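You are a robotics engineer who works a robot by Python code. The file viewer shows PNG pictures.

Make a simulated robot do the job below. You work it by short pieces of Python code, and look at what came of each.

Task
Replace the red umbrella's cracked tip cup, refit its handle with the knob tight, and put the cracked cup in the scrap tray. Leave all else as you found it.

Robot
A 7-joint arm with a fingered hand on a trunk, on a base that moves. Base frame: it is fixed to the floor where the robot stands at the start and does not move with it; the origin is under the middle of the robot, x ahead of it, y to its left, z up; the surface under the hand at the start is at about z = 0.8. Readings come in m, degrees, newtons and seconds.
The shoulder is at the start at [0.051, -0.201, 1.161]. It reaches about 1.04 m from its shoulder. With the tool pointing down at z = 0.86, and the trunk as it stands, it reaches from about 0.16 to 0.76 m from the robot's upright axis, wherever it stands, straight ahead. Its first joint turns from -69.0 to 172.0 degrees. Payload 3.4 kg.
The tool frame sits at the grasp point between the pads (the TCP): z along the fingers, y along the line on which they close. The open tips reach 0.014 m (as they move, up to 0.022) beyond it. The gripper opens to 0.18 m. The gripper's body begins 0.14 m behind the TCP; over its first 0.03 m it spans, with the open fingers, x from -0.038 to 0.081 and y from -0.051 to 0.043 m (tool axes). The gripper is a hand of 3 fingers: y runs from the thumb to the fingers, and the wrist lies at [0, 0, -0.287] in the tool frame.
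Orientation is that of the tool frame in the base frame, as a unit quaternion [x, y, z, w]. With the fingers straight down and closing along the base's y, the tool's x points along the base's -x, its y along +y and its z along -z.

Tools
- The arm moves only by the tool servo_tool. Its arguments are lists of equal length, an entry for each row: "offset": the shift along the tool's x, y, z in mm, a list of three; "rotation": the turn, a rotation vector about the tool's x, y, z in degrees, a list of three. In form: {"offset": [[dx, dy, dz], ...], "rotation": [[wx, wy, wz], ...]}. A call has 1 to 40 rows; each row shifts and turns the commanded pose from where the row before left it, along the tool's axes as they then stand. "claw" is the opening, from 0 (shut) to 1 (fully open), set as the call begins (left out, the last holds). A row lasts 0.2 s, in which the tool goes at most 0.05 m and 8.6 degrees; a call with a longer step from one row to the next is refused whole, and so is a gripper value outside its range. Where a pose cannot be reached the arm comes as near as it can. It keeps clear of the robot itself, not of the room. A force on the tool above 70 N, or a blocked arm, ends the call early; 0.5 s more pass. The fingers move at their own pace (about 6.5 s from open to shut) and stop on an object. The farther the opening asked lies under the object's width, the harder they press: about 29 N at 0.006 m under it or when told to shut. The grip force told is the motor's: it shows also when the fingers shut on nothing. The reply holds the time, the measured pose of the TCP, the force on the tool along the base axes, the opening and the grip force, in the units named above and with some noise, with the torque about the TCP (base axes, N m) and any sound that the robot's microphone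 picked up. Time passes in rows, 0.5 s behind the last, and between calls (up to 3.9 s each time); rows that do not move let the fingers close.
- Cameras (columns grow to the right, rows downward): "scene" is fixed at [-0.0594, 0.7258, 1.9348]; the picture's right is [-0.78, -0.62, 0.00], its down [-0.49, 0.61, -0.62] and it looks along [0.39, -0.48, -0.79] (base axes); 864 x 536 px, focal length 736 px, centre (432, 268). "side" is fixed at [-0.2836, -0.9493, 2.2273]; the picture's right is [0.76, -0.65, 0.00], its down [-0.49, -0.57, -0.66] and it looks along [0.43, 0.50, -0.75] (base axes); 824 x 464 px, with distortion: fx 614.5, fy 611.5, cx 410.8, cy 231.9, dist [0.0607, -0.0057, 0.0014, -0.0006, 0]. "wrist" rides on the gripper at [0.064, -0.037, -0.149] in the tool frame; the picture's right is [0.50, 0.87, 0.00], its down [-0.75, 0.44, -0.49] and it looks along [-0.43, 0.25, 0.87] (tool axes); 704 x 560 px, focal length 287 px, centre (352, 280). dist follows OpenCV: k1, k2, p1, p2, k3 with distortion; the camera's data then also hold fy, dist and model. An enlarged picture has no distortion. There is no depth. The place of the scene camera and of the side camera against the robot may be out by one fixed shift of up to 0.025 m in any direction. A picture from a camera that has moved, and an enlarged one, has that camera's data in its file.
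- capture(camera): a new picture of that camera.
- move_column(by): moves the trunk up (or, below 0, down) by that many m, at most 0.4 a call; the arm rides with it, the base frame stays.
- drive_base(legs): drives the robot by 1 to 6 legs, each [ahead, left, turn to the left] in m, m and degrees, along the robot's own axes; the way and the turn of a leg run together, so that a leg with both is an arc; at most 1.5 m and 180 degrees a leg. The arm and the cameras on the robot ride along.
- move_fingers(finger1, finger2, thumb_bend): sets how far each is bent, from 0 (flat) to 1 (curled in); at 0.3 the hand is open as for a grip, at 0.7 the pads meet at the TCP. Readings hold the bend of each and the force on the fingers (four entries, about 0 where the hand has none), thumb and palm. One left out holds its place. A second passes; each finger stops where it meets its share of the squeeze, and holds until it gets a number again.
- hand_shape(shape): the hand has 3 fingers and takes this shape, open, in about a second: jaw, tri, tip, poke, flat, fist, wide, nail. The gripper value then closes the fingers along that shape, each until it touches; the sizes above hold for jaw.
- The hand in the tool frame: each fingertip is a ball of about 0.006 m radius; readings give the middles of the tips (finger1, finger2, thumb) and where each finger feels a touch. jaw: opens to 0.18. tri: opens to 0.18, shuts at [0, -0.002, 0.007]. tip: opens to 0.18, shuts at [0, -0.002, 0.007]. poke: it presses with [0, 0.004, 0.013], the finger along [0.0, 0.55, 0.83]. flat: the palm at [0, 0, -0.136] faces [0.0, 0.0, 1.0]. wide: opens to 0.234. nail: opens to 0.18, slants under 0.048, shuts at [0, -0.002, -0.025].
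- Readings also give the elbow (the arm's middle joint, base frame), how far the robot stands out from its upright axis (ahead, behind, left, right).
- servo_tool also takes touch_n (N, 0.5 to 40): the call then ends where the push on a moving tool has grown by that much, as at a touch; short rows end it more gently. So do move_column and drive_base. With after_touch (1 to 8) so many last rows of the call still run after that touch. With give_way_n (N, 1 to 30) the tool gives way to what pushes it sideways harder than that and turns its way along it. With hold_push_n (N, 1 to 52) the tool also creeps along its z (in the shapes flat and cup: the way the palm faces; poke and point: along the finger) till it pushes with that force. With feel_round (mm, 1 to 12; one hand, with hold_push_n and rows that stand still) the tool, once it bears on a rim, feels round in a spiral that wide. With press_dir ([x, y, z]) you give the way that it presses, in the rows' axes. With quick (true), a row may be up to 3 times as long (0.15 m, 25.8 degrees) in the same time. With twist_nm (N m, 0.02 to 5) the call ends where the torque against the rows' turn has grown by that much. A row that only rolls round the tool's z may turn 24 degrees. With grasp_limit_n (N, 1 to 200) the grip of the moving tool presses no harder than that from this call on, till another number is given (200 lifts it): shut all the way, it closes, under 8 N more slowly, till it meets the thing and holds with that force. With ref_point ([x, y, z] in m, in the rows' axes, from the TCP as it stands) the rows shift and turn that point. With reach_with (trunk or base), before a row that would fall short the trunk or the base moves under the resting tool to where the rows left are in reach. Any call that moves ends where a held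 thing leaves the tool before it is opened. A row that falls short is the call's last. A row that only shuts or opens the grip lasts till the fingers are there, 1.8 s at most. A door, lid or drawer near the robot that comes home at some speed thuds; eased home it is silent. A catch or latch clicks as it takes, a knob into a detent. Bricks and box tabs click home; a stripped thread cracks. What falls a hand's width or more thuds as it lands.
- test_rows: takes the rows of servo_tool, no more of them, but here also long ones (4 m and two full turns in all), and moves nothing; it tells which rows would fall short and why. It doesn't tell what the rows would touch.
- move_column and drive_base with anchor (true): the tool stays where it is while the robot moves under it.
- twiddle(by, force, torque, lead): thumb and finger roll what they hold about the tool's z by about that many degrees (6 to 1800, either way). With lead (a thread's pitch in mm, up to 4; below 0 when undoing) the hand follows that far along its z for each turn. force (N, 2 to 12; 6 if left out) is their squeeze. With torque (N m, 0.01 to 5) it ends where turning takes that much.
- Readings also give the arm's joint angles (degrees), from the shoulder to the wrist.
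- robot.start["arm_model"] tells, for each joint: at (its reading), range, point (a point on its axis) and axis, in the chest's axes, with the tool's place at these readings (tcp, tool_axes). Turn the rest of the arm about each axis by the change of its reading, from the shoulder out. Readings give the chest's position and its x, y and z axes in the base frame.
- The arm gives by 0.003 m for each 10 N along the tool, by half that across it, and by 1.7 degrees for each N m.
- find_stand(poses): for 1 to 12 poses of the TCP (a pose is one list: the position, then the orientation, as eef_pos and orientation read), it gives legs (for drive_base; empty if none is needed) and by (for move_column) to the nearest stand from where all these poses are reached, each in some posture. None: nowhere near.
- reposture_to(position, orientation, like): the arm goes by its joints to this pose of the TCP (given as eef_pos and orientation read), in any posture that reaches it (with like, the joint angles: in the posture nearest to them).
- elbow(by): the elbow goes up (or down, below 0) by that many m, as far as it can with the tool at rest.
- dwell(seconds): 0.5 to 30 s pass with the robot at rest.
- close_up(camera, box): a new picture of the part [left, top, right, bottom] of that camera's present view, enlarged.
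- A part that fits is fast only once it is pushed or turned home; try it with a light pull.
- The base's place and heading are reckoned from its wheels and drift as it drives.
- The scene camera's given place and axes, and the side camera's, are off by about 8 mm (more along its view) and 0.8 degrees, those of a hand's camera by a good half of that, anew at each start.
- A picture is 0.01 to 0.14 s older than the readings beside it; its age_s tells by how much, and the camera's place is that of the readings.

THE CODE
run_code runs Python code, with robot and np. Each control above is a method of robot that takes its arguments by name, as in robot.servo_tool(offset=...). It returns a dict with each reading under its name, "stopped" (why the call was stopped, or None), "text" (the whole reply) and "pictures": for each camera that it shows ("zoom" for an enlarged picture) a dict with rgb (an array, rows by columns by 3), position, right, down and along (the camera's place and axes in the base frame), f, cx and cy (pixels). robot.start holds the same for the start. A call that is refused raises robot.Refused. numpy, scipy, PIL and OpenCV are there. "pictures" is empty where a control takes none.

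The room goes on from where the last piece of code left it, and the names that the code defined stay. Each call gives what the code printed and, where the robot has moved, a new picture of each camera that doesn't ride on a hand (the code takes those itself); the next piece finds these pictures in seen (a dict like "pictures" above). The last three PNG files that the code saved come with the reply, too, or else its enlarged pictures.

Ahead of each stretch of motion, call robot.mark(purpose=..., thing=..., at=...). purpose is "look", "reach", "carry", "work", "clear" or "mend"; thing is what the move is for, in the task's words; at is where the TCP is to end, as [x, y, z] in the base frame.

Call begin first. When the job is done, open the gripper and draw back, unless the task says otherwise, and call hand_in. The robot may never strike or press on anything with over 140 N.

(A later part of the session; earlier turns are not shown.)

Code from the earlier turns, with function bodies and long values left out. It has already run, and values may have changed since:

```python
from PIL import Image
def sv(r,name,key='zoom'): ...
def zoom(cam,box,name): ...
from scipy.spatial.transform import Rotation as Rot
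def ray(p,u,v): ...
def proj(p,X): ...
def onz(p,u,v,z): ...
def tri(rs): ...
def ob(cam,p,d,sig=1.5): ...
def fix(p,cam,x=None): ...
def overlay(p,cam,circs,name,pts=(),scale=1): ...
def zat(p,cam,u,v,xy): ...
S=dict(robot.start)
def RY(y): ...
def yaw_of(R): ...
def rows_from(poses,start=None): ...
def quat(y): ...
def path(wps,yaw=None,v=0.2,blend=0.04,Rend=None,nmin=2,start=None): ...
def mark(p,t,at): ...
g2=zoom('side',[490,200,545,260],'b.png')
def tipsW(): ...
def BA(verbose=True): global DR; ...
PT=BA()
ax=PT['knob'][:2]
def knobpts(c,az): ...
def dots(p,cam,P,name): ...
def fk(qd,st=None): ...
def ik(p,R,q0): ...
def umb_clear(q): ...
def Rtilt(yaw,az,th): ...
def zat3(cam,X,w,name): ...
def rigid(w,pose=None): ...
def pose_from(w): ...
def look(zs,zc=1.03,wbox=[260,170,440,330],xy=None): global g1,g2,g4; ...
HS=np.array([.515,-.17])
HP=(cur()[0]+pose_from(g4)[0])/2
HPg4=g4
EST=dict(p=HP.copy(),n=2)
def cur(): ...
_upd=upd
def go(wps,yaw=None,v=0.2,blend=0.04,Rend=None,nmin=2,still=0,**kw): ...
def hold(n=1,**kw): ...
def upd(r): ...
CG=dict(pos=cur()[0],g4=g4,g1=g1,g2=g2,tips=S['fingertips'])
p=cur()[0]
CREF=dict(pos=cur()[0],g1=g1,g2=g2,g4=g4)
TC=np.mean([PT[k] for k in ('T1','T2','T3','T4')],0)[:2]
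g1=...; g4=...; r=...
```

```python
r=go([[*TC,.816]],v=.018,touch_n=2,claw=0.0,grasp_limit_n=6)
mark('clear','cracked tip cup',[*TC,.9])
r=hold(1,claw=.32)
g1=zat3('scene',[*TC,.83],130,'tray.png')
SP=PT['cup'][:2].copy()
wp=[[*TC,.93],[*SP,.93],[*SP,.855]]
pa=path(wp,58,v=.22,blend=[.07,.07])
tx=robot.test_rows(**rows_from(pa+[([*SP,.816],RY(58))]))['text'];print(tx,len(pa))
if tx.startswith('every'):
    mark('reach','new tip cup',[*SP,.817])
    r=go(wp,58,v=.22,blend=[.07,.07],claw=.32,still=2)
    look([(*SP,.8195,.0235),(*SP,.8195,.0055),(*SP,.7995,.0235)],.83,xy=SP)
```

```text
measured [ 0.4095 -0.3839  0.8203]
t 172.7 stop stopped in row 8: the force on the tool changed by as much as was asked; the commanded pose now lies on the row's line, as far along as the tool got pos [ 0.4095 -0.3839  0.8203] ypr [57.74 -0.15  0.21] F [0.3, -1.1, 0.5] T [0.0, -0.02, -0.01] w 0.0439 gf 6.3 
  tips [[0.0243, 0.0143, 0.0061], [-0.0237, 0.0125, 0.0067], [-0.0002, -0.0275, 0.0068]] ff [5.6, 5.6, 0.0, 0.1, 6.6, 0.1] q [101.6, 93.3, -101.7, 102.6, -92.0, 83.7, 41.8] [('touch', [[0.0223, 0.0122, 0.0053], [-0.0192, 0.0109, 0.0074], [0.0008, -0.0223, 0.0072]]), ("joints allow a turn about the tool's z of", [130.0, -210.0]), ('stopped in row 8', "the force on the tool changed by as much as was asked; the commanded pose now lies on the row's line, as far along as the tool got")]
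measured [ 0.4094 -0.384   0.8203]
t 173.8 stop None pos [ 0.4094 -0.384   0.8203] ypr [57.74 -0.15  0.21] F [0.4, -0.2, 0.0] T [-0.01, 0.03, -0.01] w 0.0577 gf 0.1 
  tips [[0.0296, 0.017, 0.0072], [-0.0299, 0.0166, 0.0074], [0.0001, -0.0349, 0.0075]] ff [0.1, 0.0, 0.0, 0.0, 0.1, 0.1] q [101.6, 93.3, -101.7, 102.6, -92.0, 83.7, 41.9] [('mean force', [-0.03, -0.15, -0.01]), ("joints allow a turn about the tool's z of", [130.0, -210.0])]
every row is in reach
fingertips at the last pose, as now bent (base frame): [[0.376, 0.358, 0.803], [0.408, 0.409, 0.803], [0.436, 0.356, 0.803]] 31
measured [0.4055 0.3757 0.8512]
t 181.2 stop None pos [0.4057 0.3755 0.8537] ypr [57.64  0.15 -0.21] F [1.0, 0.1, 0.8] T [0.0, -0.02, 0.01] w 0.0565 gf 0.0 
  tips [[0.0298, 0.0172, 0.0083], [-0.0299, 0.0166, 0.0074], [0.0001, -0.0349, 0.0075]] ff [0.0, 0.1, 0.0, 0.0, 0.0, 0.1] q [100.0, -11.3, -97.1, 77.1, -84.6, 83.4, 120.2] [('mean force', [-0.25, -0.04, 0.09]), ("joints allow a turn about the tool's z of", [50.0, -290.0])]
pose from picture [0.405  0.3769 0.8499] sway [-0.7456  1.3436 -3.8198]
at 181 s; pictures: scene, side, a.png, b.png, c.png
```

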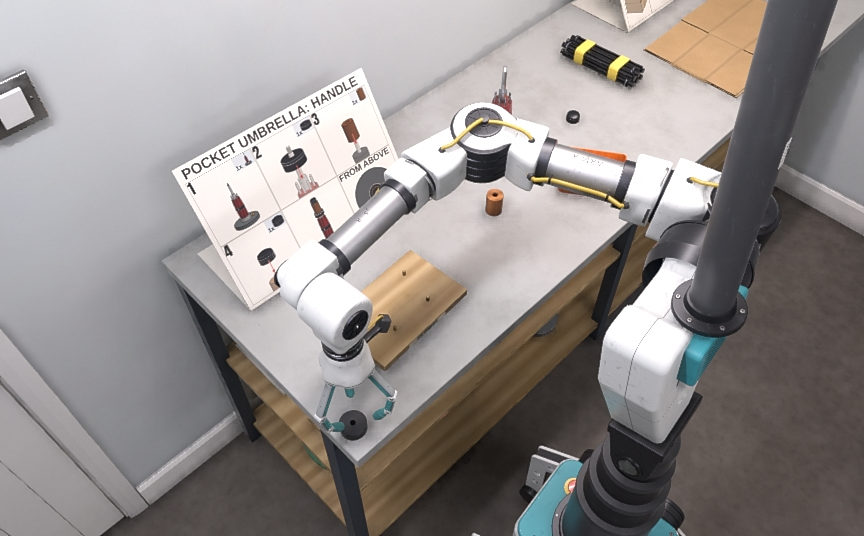

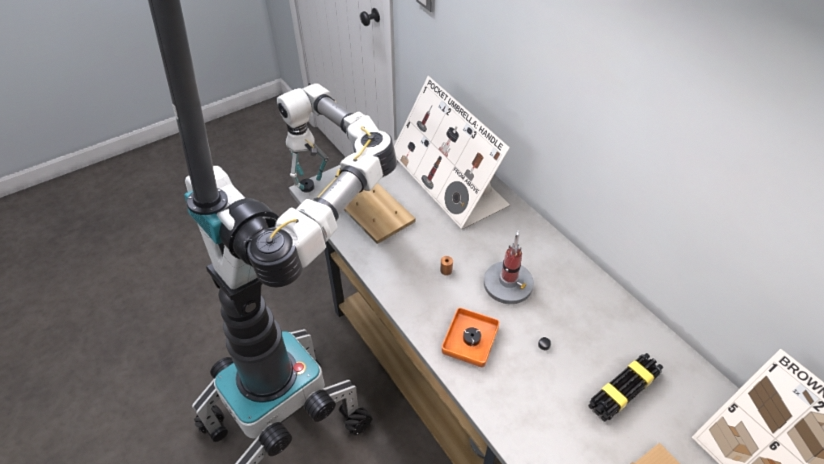

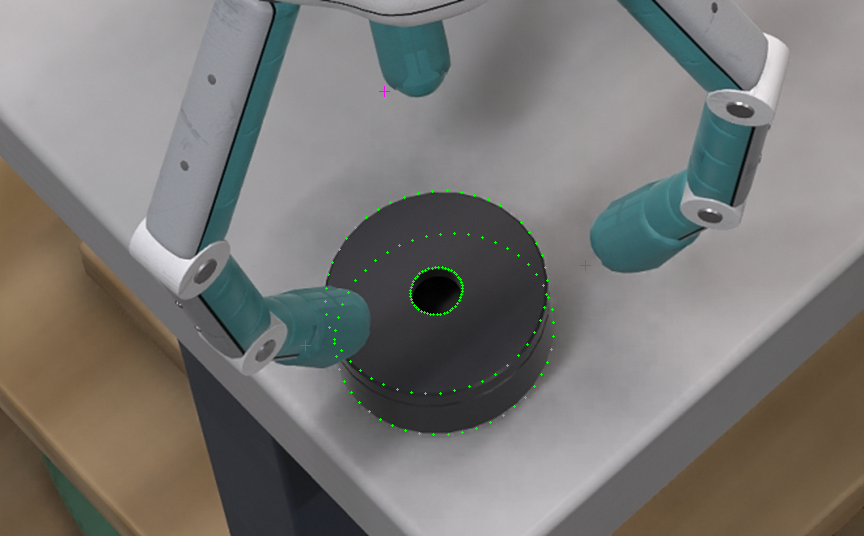

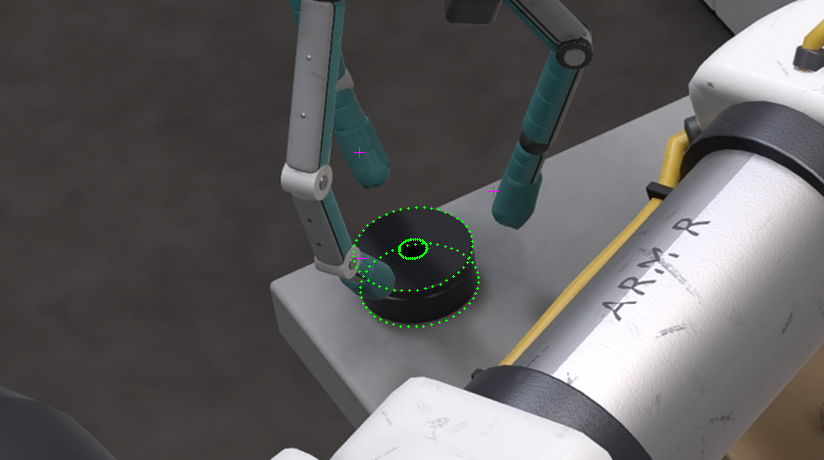

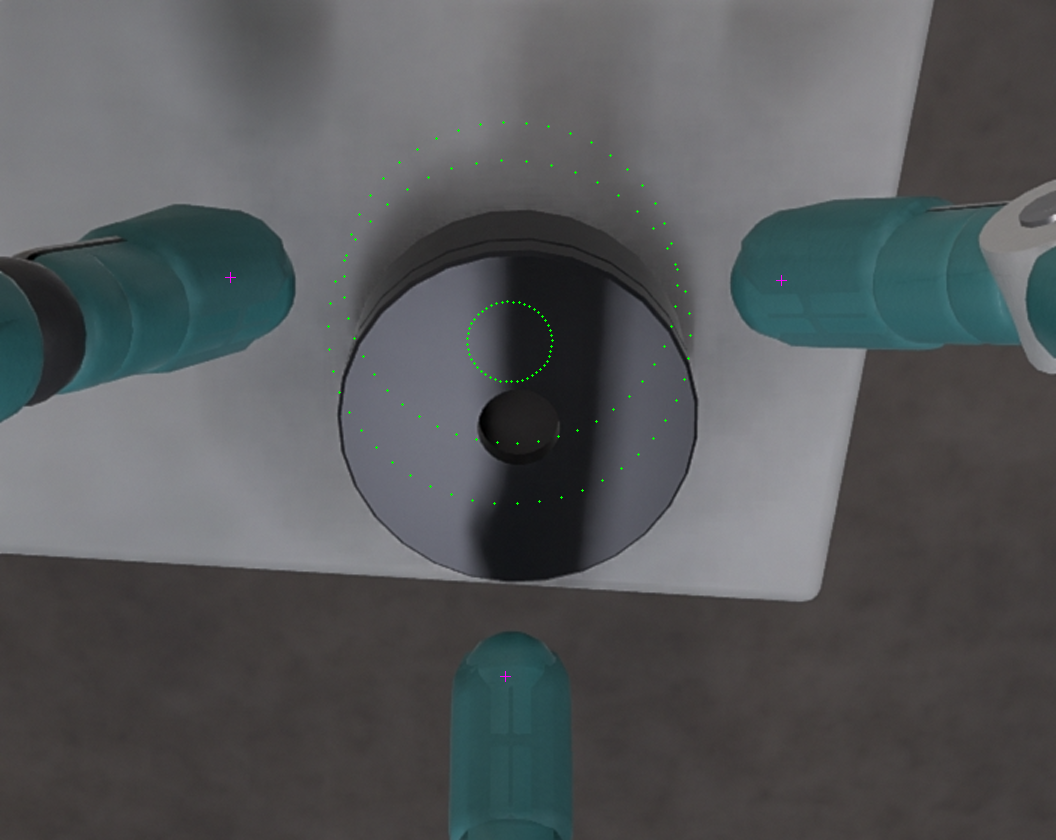

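```python
EST.update(p=(np.array(S['eef_pos'])+pose_from(g4)[0])/2,n=2)
T=tipsW();offs=[]
for t,a,b in zip(T,[(619,240),(341,322),(416,70)],[(378,281),(373,172),(510,210)]):
    X,e=tri([ray(fix(g1,'scene'),*a),ray(fix(g2,'side'),*b)]);offs.append(X-t);print(X-t,e)
cupc,e=tri([ray(fix(g1,'scene'),436,291),ray(fix(g2,'side'),412,248)]);print(cupc,e)
c1=cupc-np.mean(offs,0);print('cup in reading frame',c1,'wrist',onz(fix(rigid(g4),'wrist'),519/1.5,426/1.5,c1[2]),cur()[0])
```

```text
[ 0.0005 -0.0111 -0.0015] [np.float64(0.00016951183900928364), np.float64(0.00016951183900901218)]
[-0.0001 -0.0104 -0.0007] [np.float64(3.968760477366739e-05), np.float64(3.968760477375122e-05)]
[ 0.0009 -0.0102 -0.001 ] [np.float64(0.00030010766518095614), np.float64(0.0003001076651809281)]
[0.4056 0.3755 0.8198] [np.float64(9.56418628716957e-05), np.float64(9.564186287167907e-05)]
cup in reading frame [0.4052 0.3861 0.8209] wrist [0.4045 0.3861 0.8209] [0.4052 0.3763 0.8506]
at 181 s; pictures: none, as the robot has not moved
```

```python
SP=np.array([.4048,.3861])
mark('reach','new tip cup',[*SP,.818])
r=go([[*SP,.842],[*SP,.8182]],58,v=.05,blend=.008,claw=.34,still=2)
look([(*SP,.821,.0235),(*SP,.821,.0055)],.83,xy=SP)
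print(onz(fix(rigid(g4),'wrist'),513/1.5,455/1.5,.821))
```

```text
measured [0.4059 0.3844 0.8174]
t 182.8 stop None pos [0.4052 0.3855 0.8179] ypr [58.25  0.1  -0.06] F [0.2, -0.6, -0.3] T [-0.03, -0.02, 0.0] w 0.0605 gf 0.0 
  tips [[0.0318, 0.0181, 0.0075], [-0.0322, 0.0176, 0.0067], [-0.0001, -0.0368, 0.0069]] ff [0.0, 0.0, 0.0, 0.0, 0.0, 0.0] q [97.3, -13.0, -99.3, 74.6, -86.4, 81.3, 119.1] [('mean force', [-0.18, -0.1, 0.58]), ("joints allow a turn about the tool's z of", [50.0, -290.0])]
pose from picture [0.4057 0.3855 0.8173] sway [ 0.5573 -0.0485 -0.6473]
[0.4045 0.3842 0.821 ]
at 183 s; pictures: scene, side, a.png, b.png, c.png
```

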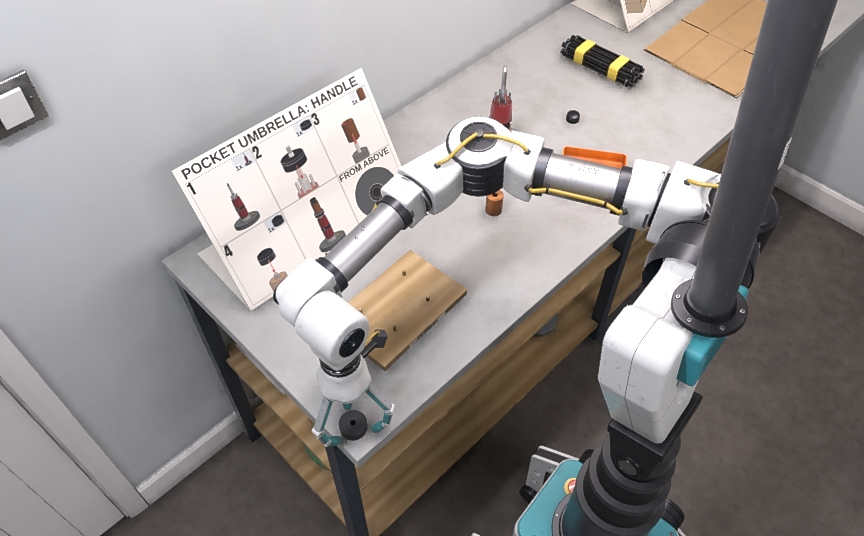

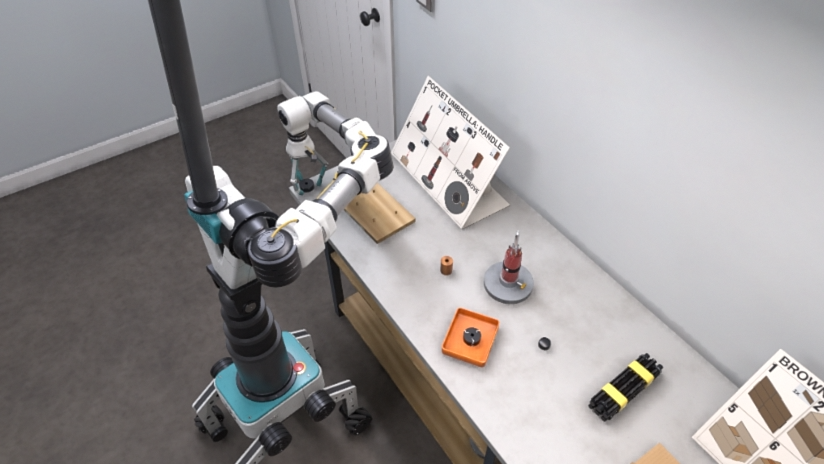

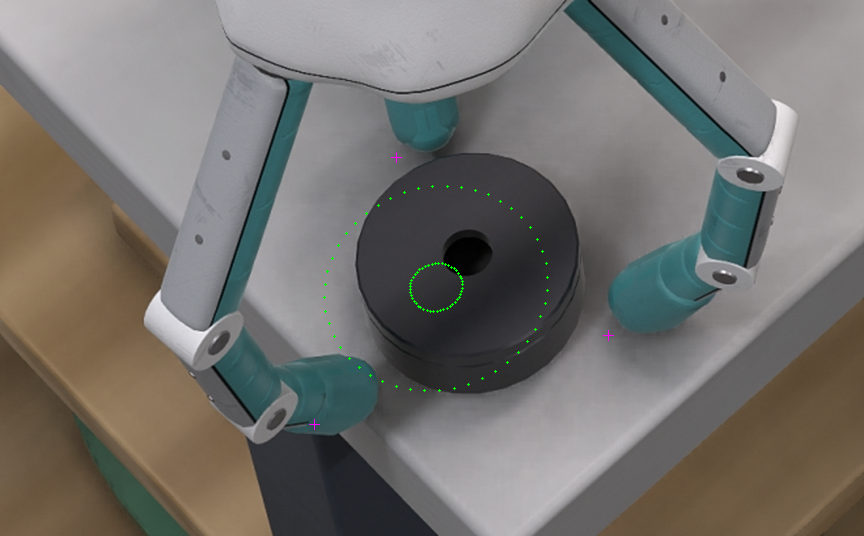

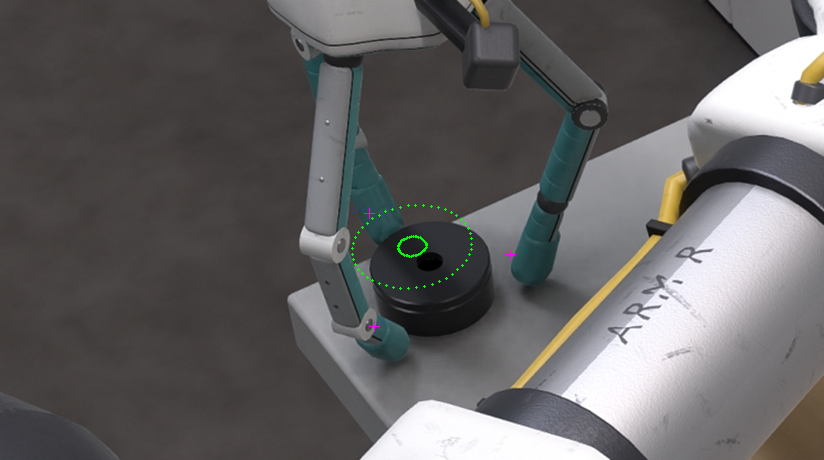

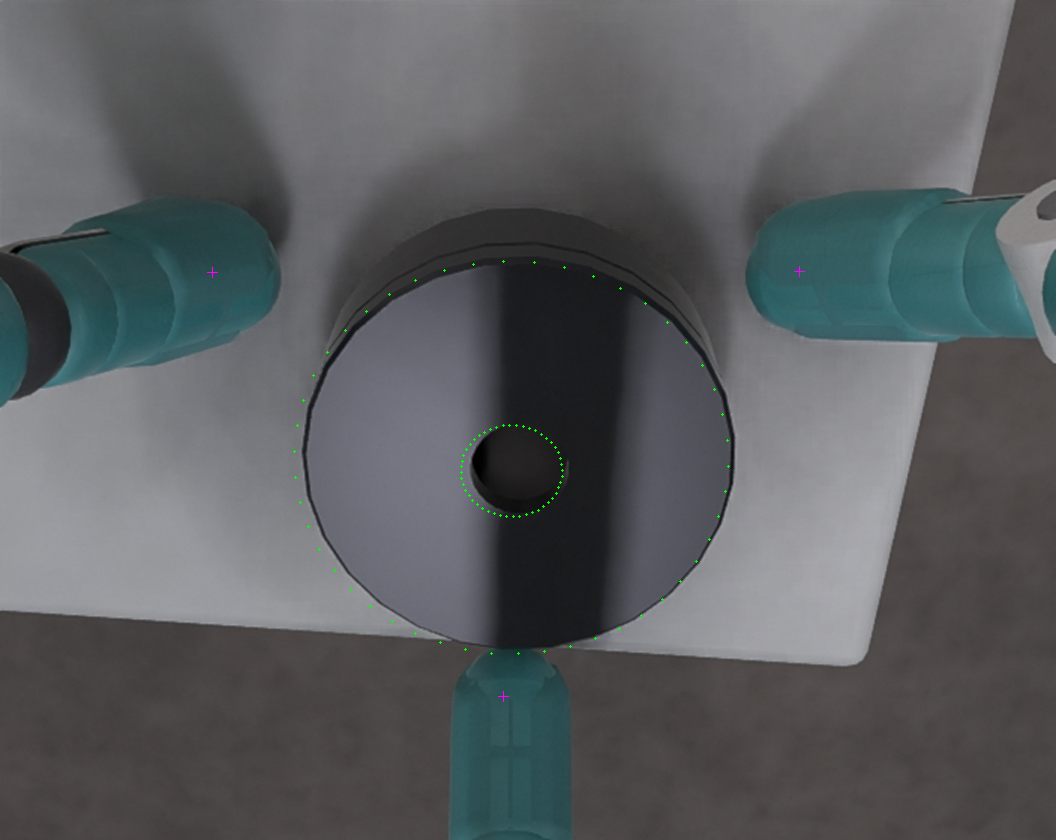

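```python
r=hold(4,claw=0.0,grasp_limit_n=6)
NG=zoom('wrist',[260,170,440,330],'ng.png')
if .038<S['grip_width']<.048 and min(S['finger forces'][i] for i in (0,1,4))>3:
    mark('carry','new tip cup',[*ax,.9735])
    p=cur()[0];cxy=np.array([.6150,-.3220])
    wp=[[p[0],p[1]-.004,.90],[.50,-.05,1.10],[*cxy,1.095],[*cxy,1.064]]
    pa=path(wp,20,v=.18,blend=[.06,.2,.025])
    tx=robot.test_rows(**rows_from(pa))['text'];print(tx,len(pa))
    if tx.startswith('every'):
        r=go(wp,20,v=.18,blend=[.06,.2,.025],claw=0.0,grasp_limit_n=6,still=min(2,40-len(pa)))
        look(None,1.04)
        def stack(a,b,c): return np.vstack([a['rgb'][:,200:660],b['rgb'][:,180:640],c['rgb'][:,120:580]])
        Image.fromarray(np.hstack([stack(CREF['g1'],CREF['g2'],CREF['g4']),stack(g1,g2,g4)])).save('c.png')
```

```text
measured [0.4058 0.3843 0.8173]
t 184.6 stop None pos [0.4053 0.3852 0.8178] ypr [58.25  0.1  -0.06] F [0.1, -0.3, 0.5] T [0.02, -0.03, 0.0] w 0.043 gf 6.1 
  tips [[0.0228, 0.0131, 0.0071], [-0.025, 0.0154, 0.0073], [0.0005, -0.027, 0.0085]] ff [5.3, 5.7, 0.0, 0.1, 5.2, 0.0] q [97.3, -13.0, -99.3, 74.6, -86.4, 81.3, 119.1] [('mean force', [0.07, 0.07, -0.22]), ('touch', [[0.0192, 0.0102, 0.007], [-0.0214, 0.0116, 0.0073], [-0.0007, -0.0218, 0.007]]), ("joints allow a turn about the tool's z of", [50.0, -290.0])]
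every row is in reach
fingertips at the last pose, as now bent (base frame): [[0.589, -0.317, 1.059], [0.633, -0.299, 1.059], [0.624, -0.347, 1.059]] 37
measured [ 0.615  -0.3214  1.0656]
t 193.2 stop None pos [ 0.615  -0.3218  1.0645] ypr [20.04 -0.02 -0.11] F [-0.2, -0.9, -0.2] T [-0.02, 0.01, -0.04] w 0.0436 gf 6.2 
  tips [[0.0228, 0.0131, 0.0071], [-0.025, 0.0154, 0.0073], [-0.0002, -0.0257, 0.0069]] ff [5.3, 5.9, 0.1, 0.0, 5.5, 0.1] q [122.0, 55.5, -100.7, 61.9, -82.8, 106.0, 75.8] [('mean force', [-0.02, -0.09, -0.33]), ('touch', [[0.0191, 0.0122, 0.0076], [-0.0214, 0.0124, 0.0076], [-0.0006, -0.0225, 0.0066]]), ("joints allow a turn about the tool's z of", [90.0, -240.0])]
pose from picture [ 0.6149 -0.3206  1.0666] sway [-0.125   1.1716  2.1048]
at 193 s; pictures: scene, side, a.png, b.png, c.png
```

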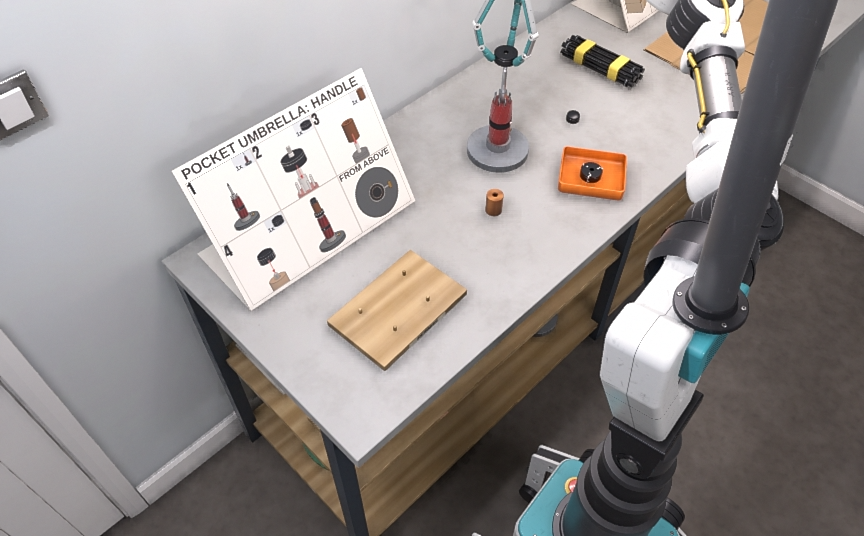

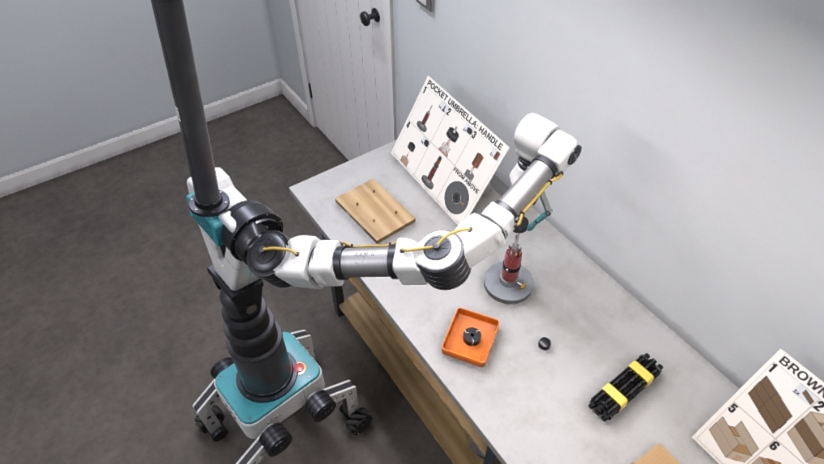

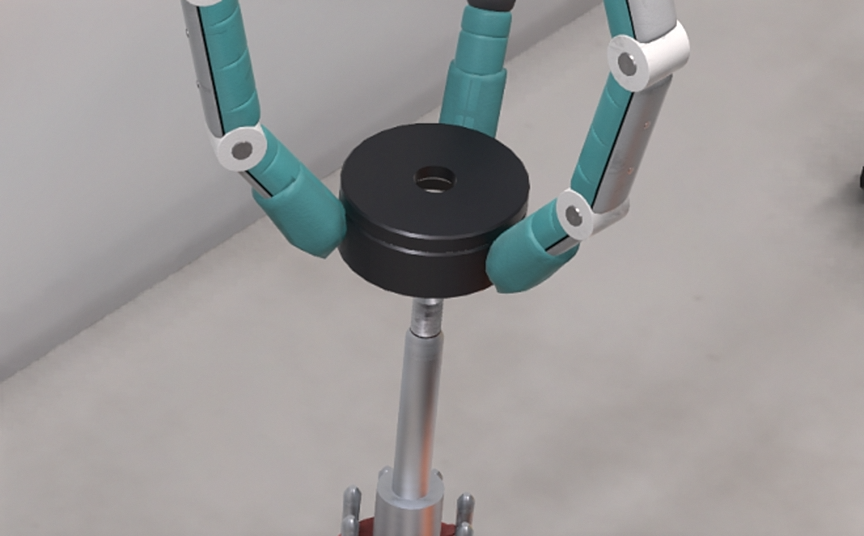

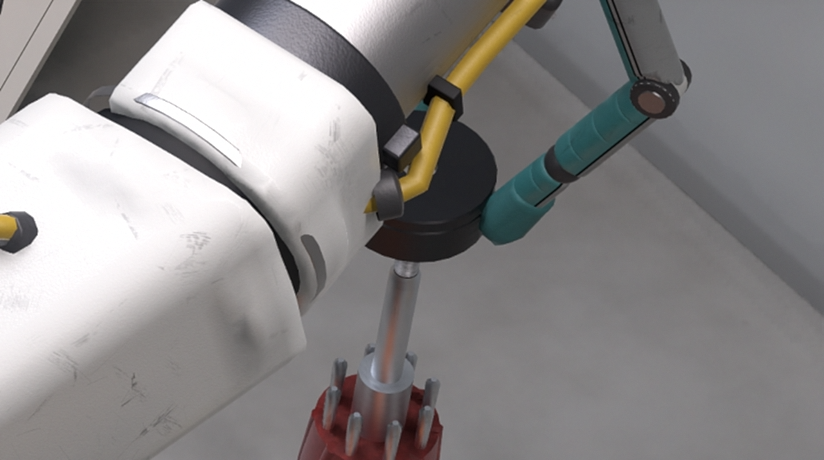

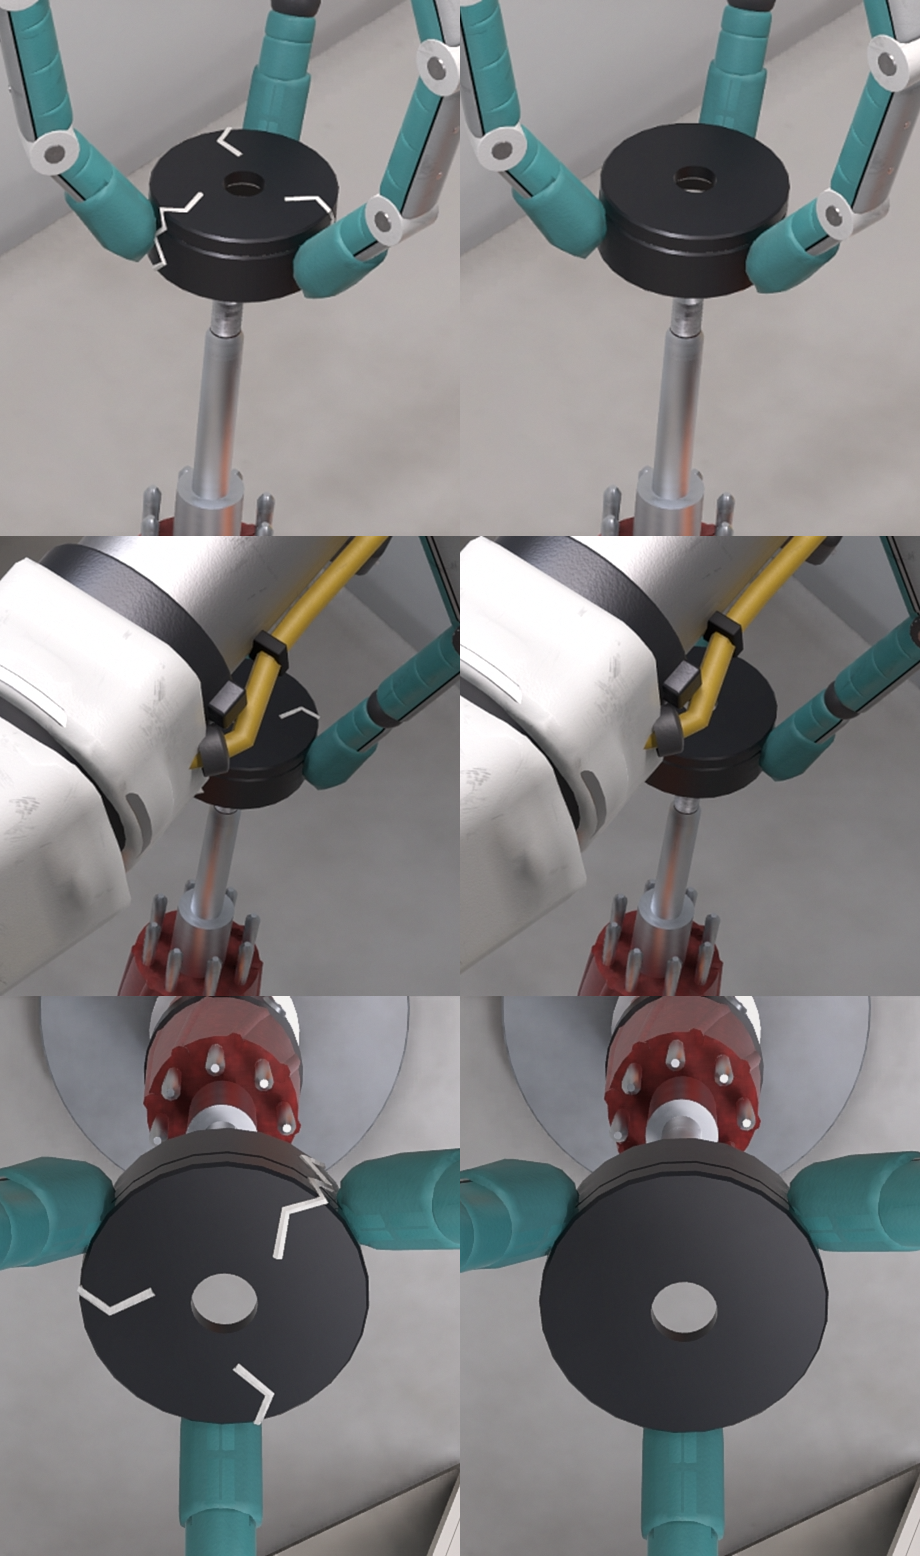

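```python
p=cur()[0];cxy=p[:2]+[-.0009,-.0017]
mark('carry','new tip cup',[*cxy,.9735])
r=go([[*cxy,1.054],[*cxy,1.029]],v=.03,blend=.005,claw=0.0,grasp_limit_n=6,touch_n=2.5)
look(None,1.02)
```

```text
measured [ 0.6145 -0.3228  1.0317]
t 195.4 stop None pos [ 0.6142 -0.3233  1.0297] ypr [20.04 -0.02 -0.11] F [0.3, 0.2, 0.7] T [-0.03, -0.01, -0.02] w 0.0436 gf 5.8 
  tips [[0.0228, 0.0131, 0.0071], [-0.025, 0.0154, 0.0073], [-0.0002, -0.0257, 0.0069]] ff [5.2, 5.9, 0.0, 0.0, 5.7, 0.0] q [119.0, 57.5, -100.8, 64.9, -83.2, 102.7, 76.9] [('touch', [[0.0189, 0.0119, 0.0074], [-0.022, 0.0125, 0.0078], [-0.0007, -0.0217, 0.007]]), ("joints allow a turn about the tool's z of", [90.0, -240.0])]
pose from picture [ 0.6141 -0.3221  1.0302] sway [-0.0597  1.2681  0.4953]
at 195 s; pictures: scene, side, a.png, b.png, c.png
```

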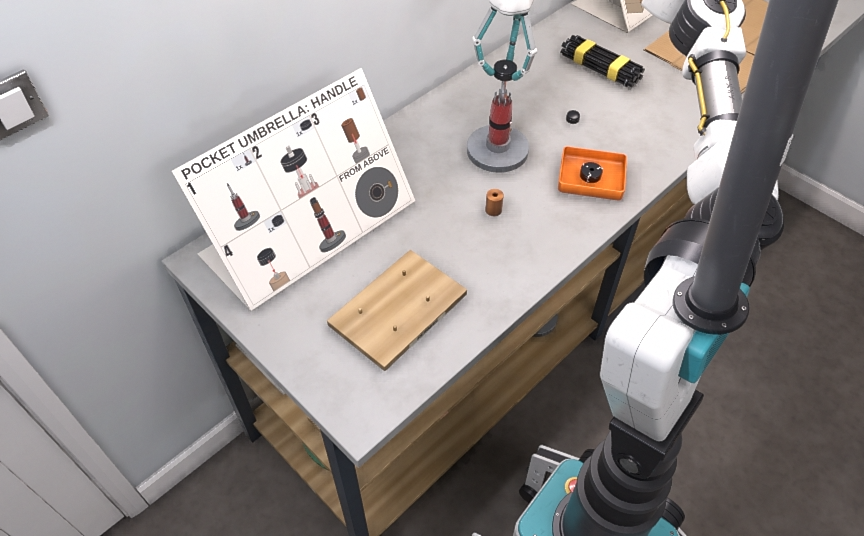

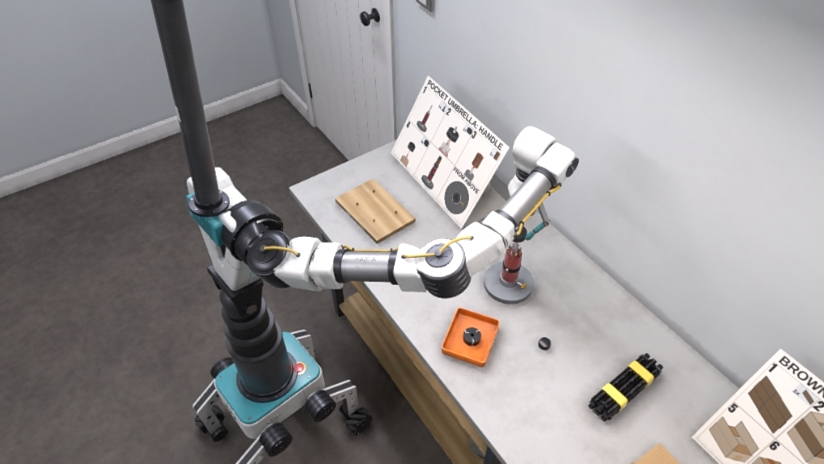

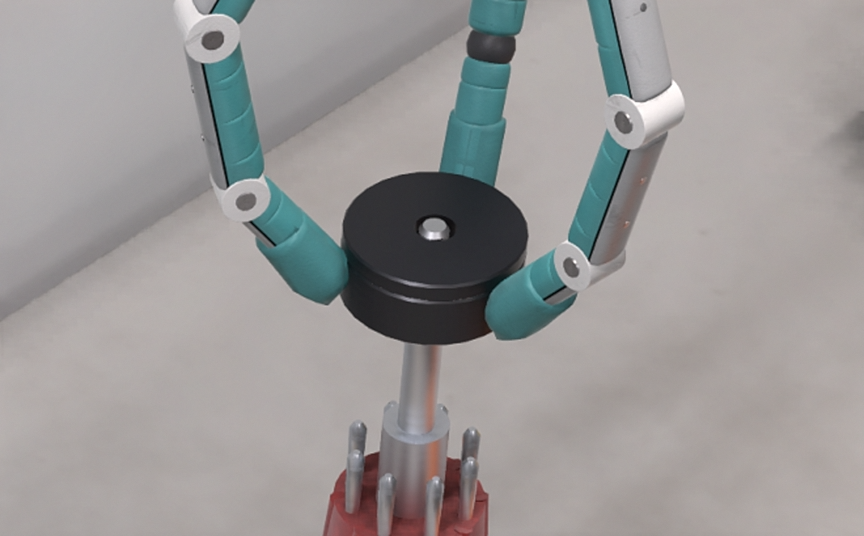

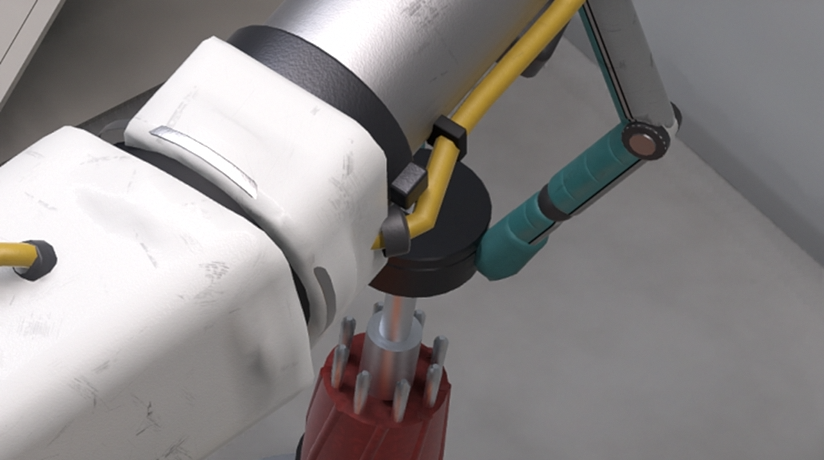

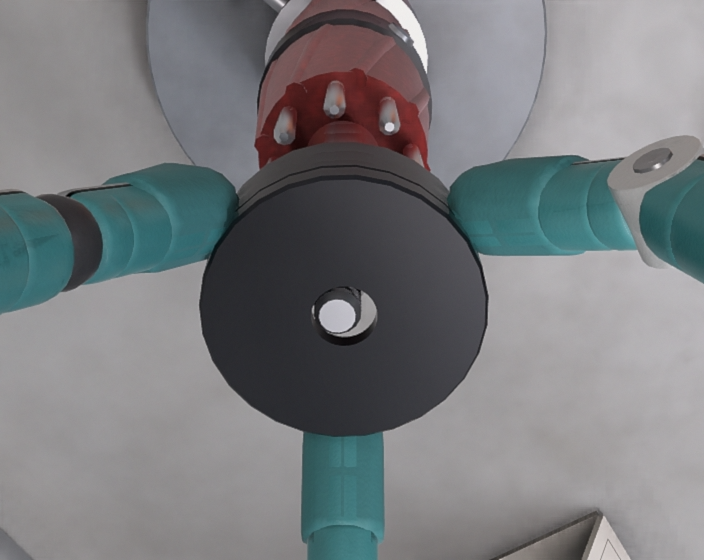

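```python
p=cur()[0];cxy=p[:2]+.0009*np.array([.766,-.643])
mark('work','new tip cup',[*cxy,.9735])
r=go([[*cxy,1.025],[*cxy,.9705]],v=.025,blend=.003,claw=0.0,grasp_limit_n=6,touch_n=4,still=3)
look(None,.99)
Image.fromarray(np.hstack([stack(CG['g1'],CG['g2'],CG['g4']),stack(g1,g2,g4)])).save('c.png')
```

```text
measured [ 0.6148 -0.323   0.9724]
t 199.8 stop None pos [ 0.6149 -0.3237  0.9709] ypr [20.04 -0.02 -0.11] F [0.3, -0.5, 1.4] T [0.01, -0.01, 0.01] w 0.0423 gf 6.0 
  tips [[0.0227, 0.014, 0.008], [-0.025, 0.0154, 0.0073], [-0.0002, -0.0257, 0.0069]] ff [5.2, 5.7, 0.0, 0.1, 5.3, 0.1] q [113.8, 59.5, -101.0, 68.0, -84.0, 97.1, 77.8] [('mean force', [0.02, 0.37, 1.15]), ('touch', [[0.019, 0.0115, 0.0076], [-0.0223, 0.0124, 0.0076], [-0.0012, -0.0223, 0.0066]]), ("joints allow a turn about the tool's z of", [90.0, -240.0])]
pose from picture [ 0.6154 -0.3245  0.9724] sway [ 0.5591 -0.7645  1.4838]
at 200 s; pictures: scene, side, a.png, b.png, c.png
```

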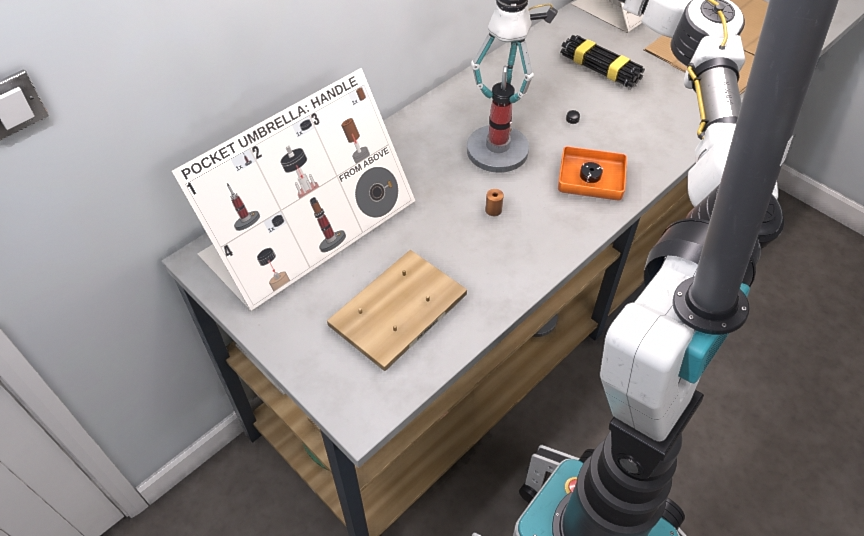

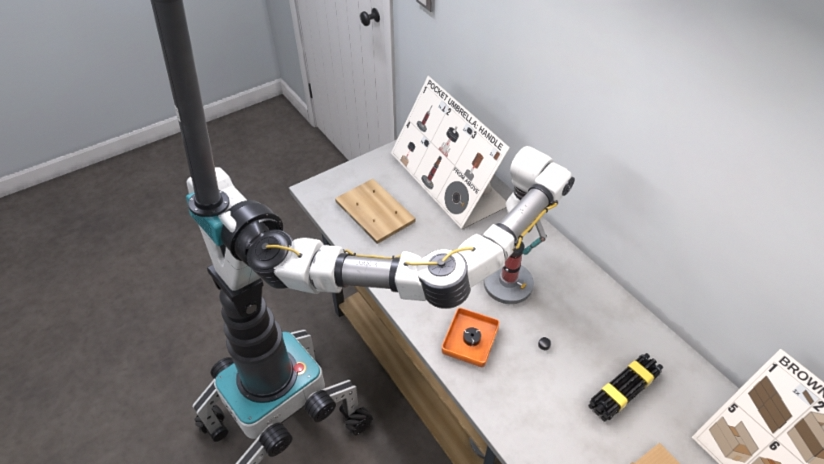

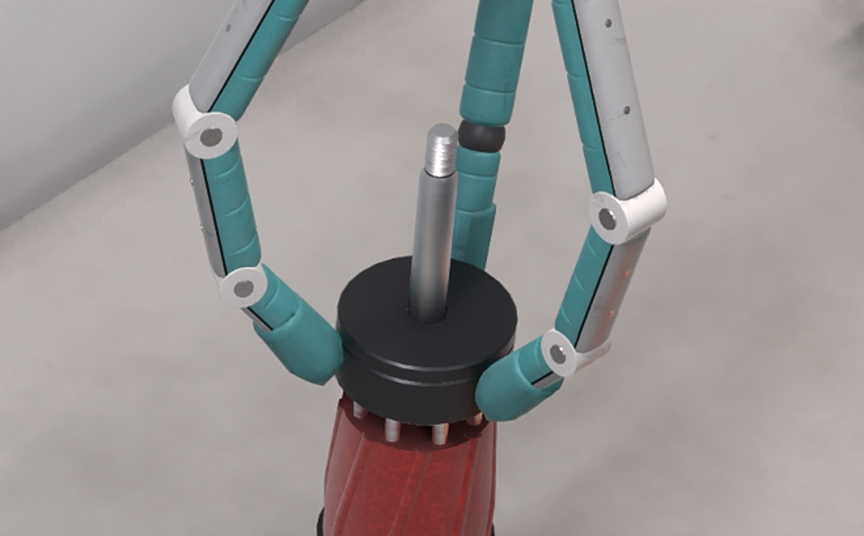

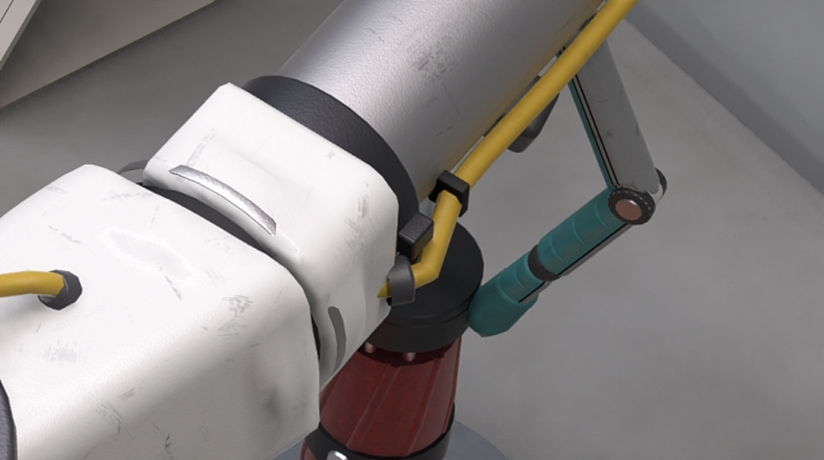

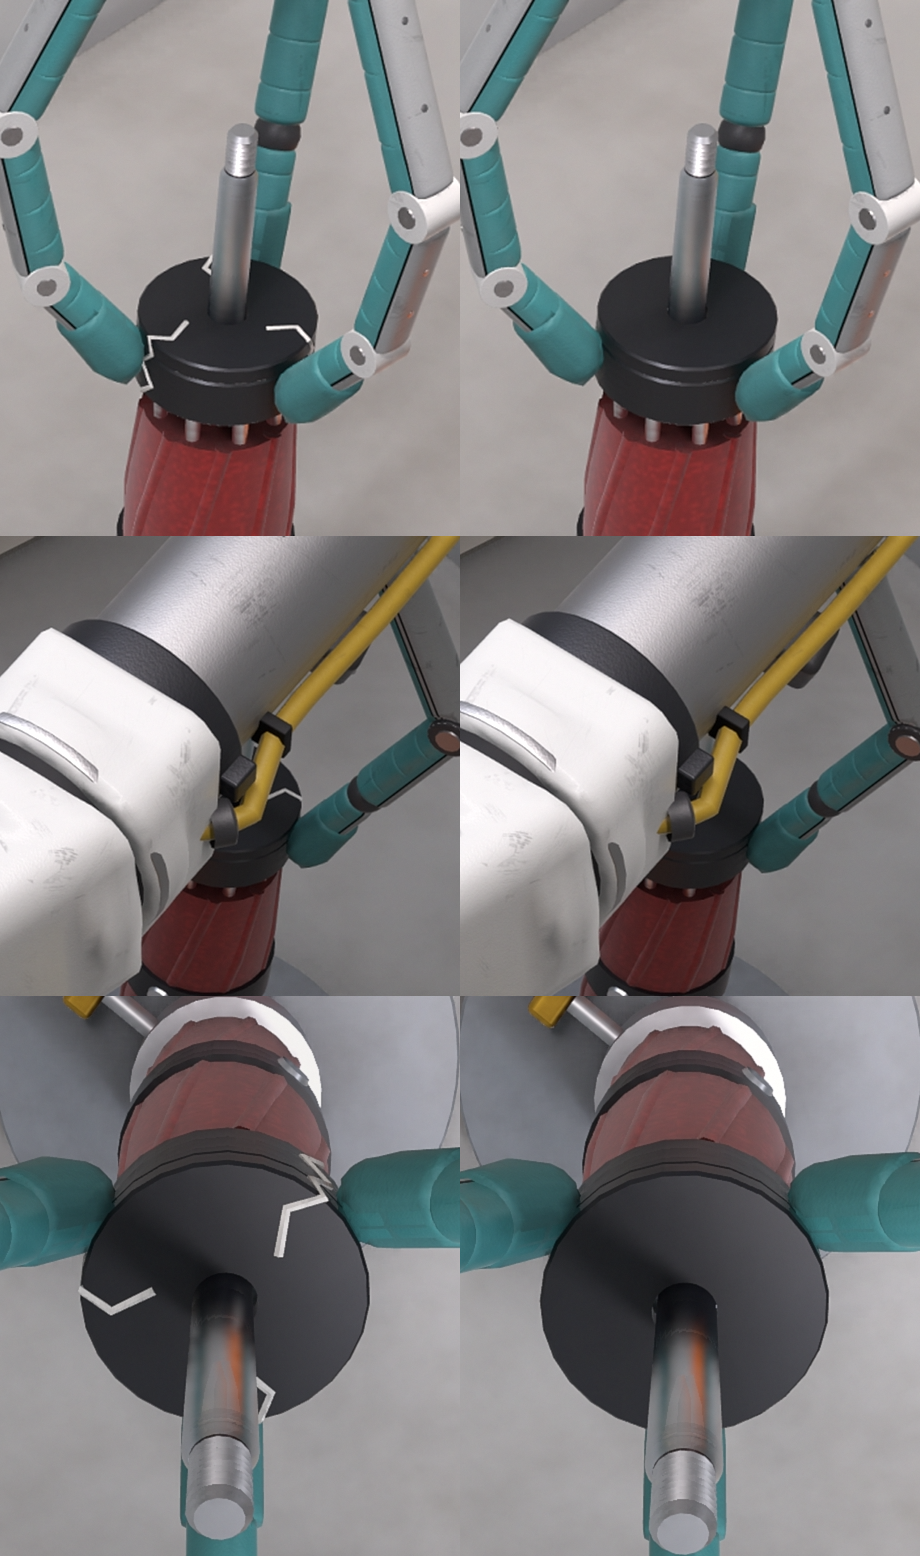

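```python
EST['p'][2]=.972
p=cur()[0];mark('clear','new tip cup',[p[0],p[1],1.08])
r=hold(1,claw=.33)
HP=np.array([.5132,-.1708,.8398])
mark('reach','handle',HP)
r=go([[p[0],p[1],1.10],[HP[0],HP[1],1.075],HP],20,v=.17,blend=[.035,.12],claw=.31,still=2)
look(None,.83,xy=HS)
Image.fromarray(np.hstack([HPg4['rgb'][:,120:580],g4['rgb'][:,120:580]])).save('c.png')
```

```text
measured [ 0.6148 -0.323   0.9719]
t 201.0 stop None pos [ 0.6149 -0.3236  0.972 ] ypr [20.04 -0.02 -0.11] F [0.2, 0.5, 0.1] T [0.01, 0.01, 0.0] w 0.0594 gf 0.1 
  tips [[0.0321, 0.0182, 0.0074], [-0.0316, 0.0183, 0.0062], [0.0001, -0.0357, 0.0072]] ff [0.2, 0.1, 0.0, 0.1, 0.1, 0.1] q [113.8, 59.6, -101.0, 68.0, -84.0, 97.1, 77.9] [('mean force', [-0.03, -0.12, 0.61]), ("joints allow a turn about the tool's z of", [90.0, -240.0])]
measured [ 0.5133 -0.1719  0.8388]
t 206.1 stop None pos [ 0.5132 -0.1712  0.8395] ypr [20.04 -0.02 -0.11] F [0.8, 0.0, -0.4] T [0.02, -0.02, -0.02] w 0.0551 gf 0.1 
  tips [[0.0301, 0.0169, 0.0072], [-0.0292, 0.0172, 0.0065], [0.0, -0.0342, 0.0072]] ff [0.0, 0.1, 0.0, 0.2, 0.0, 0.0] q [104.0, 62.5, -105.1, 101.5, -88.4, 81.8, 108.3] [('mean force', [-0.06, -0.08, -0.24]), ("joints allow a turn about the tool's z of", [60.0, -280.0])]
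pose from picture [ 0.5129 -0.1721  0.8391] sway [-0.3762 -0.9586 -0.3267]
at 206 s; pictures: scene, side, a.png, b.png, c.png
```

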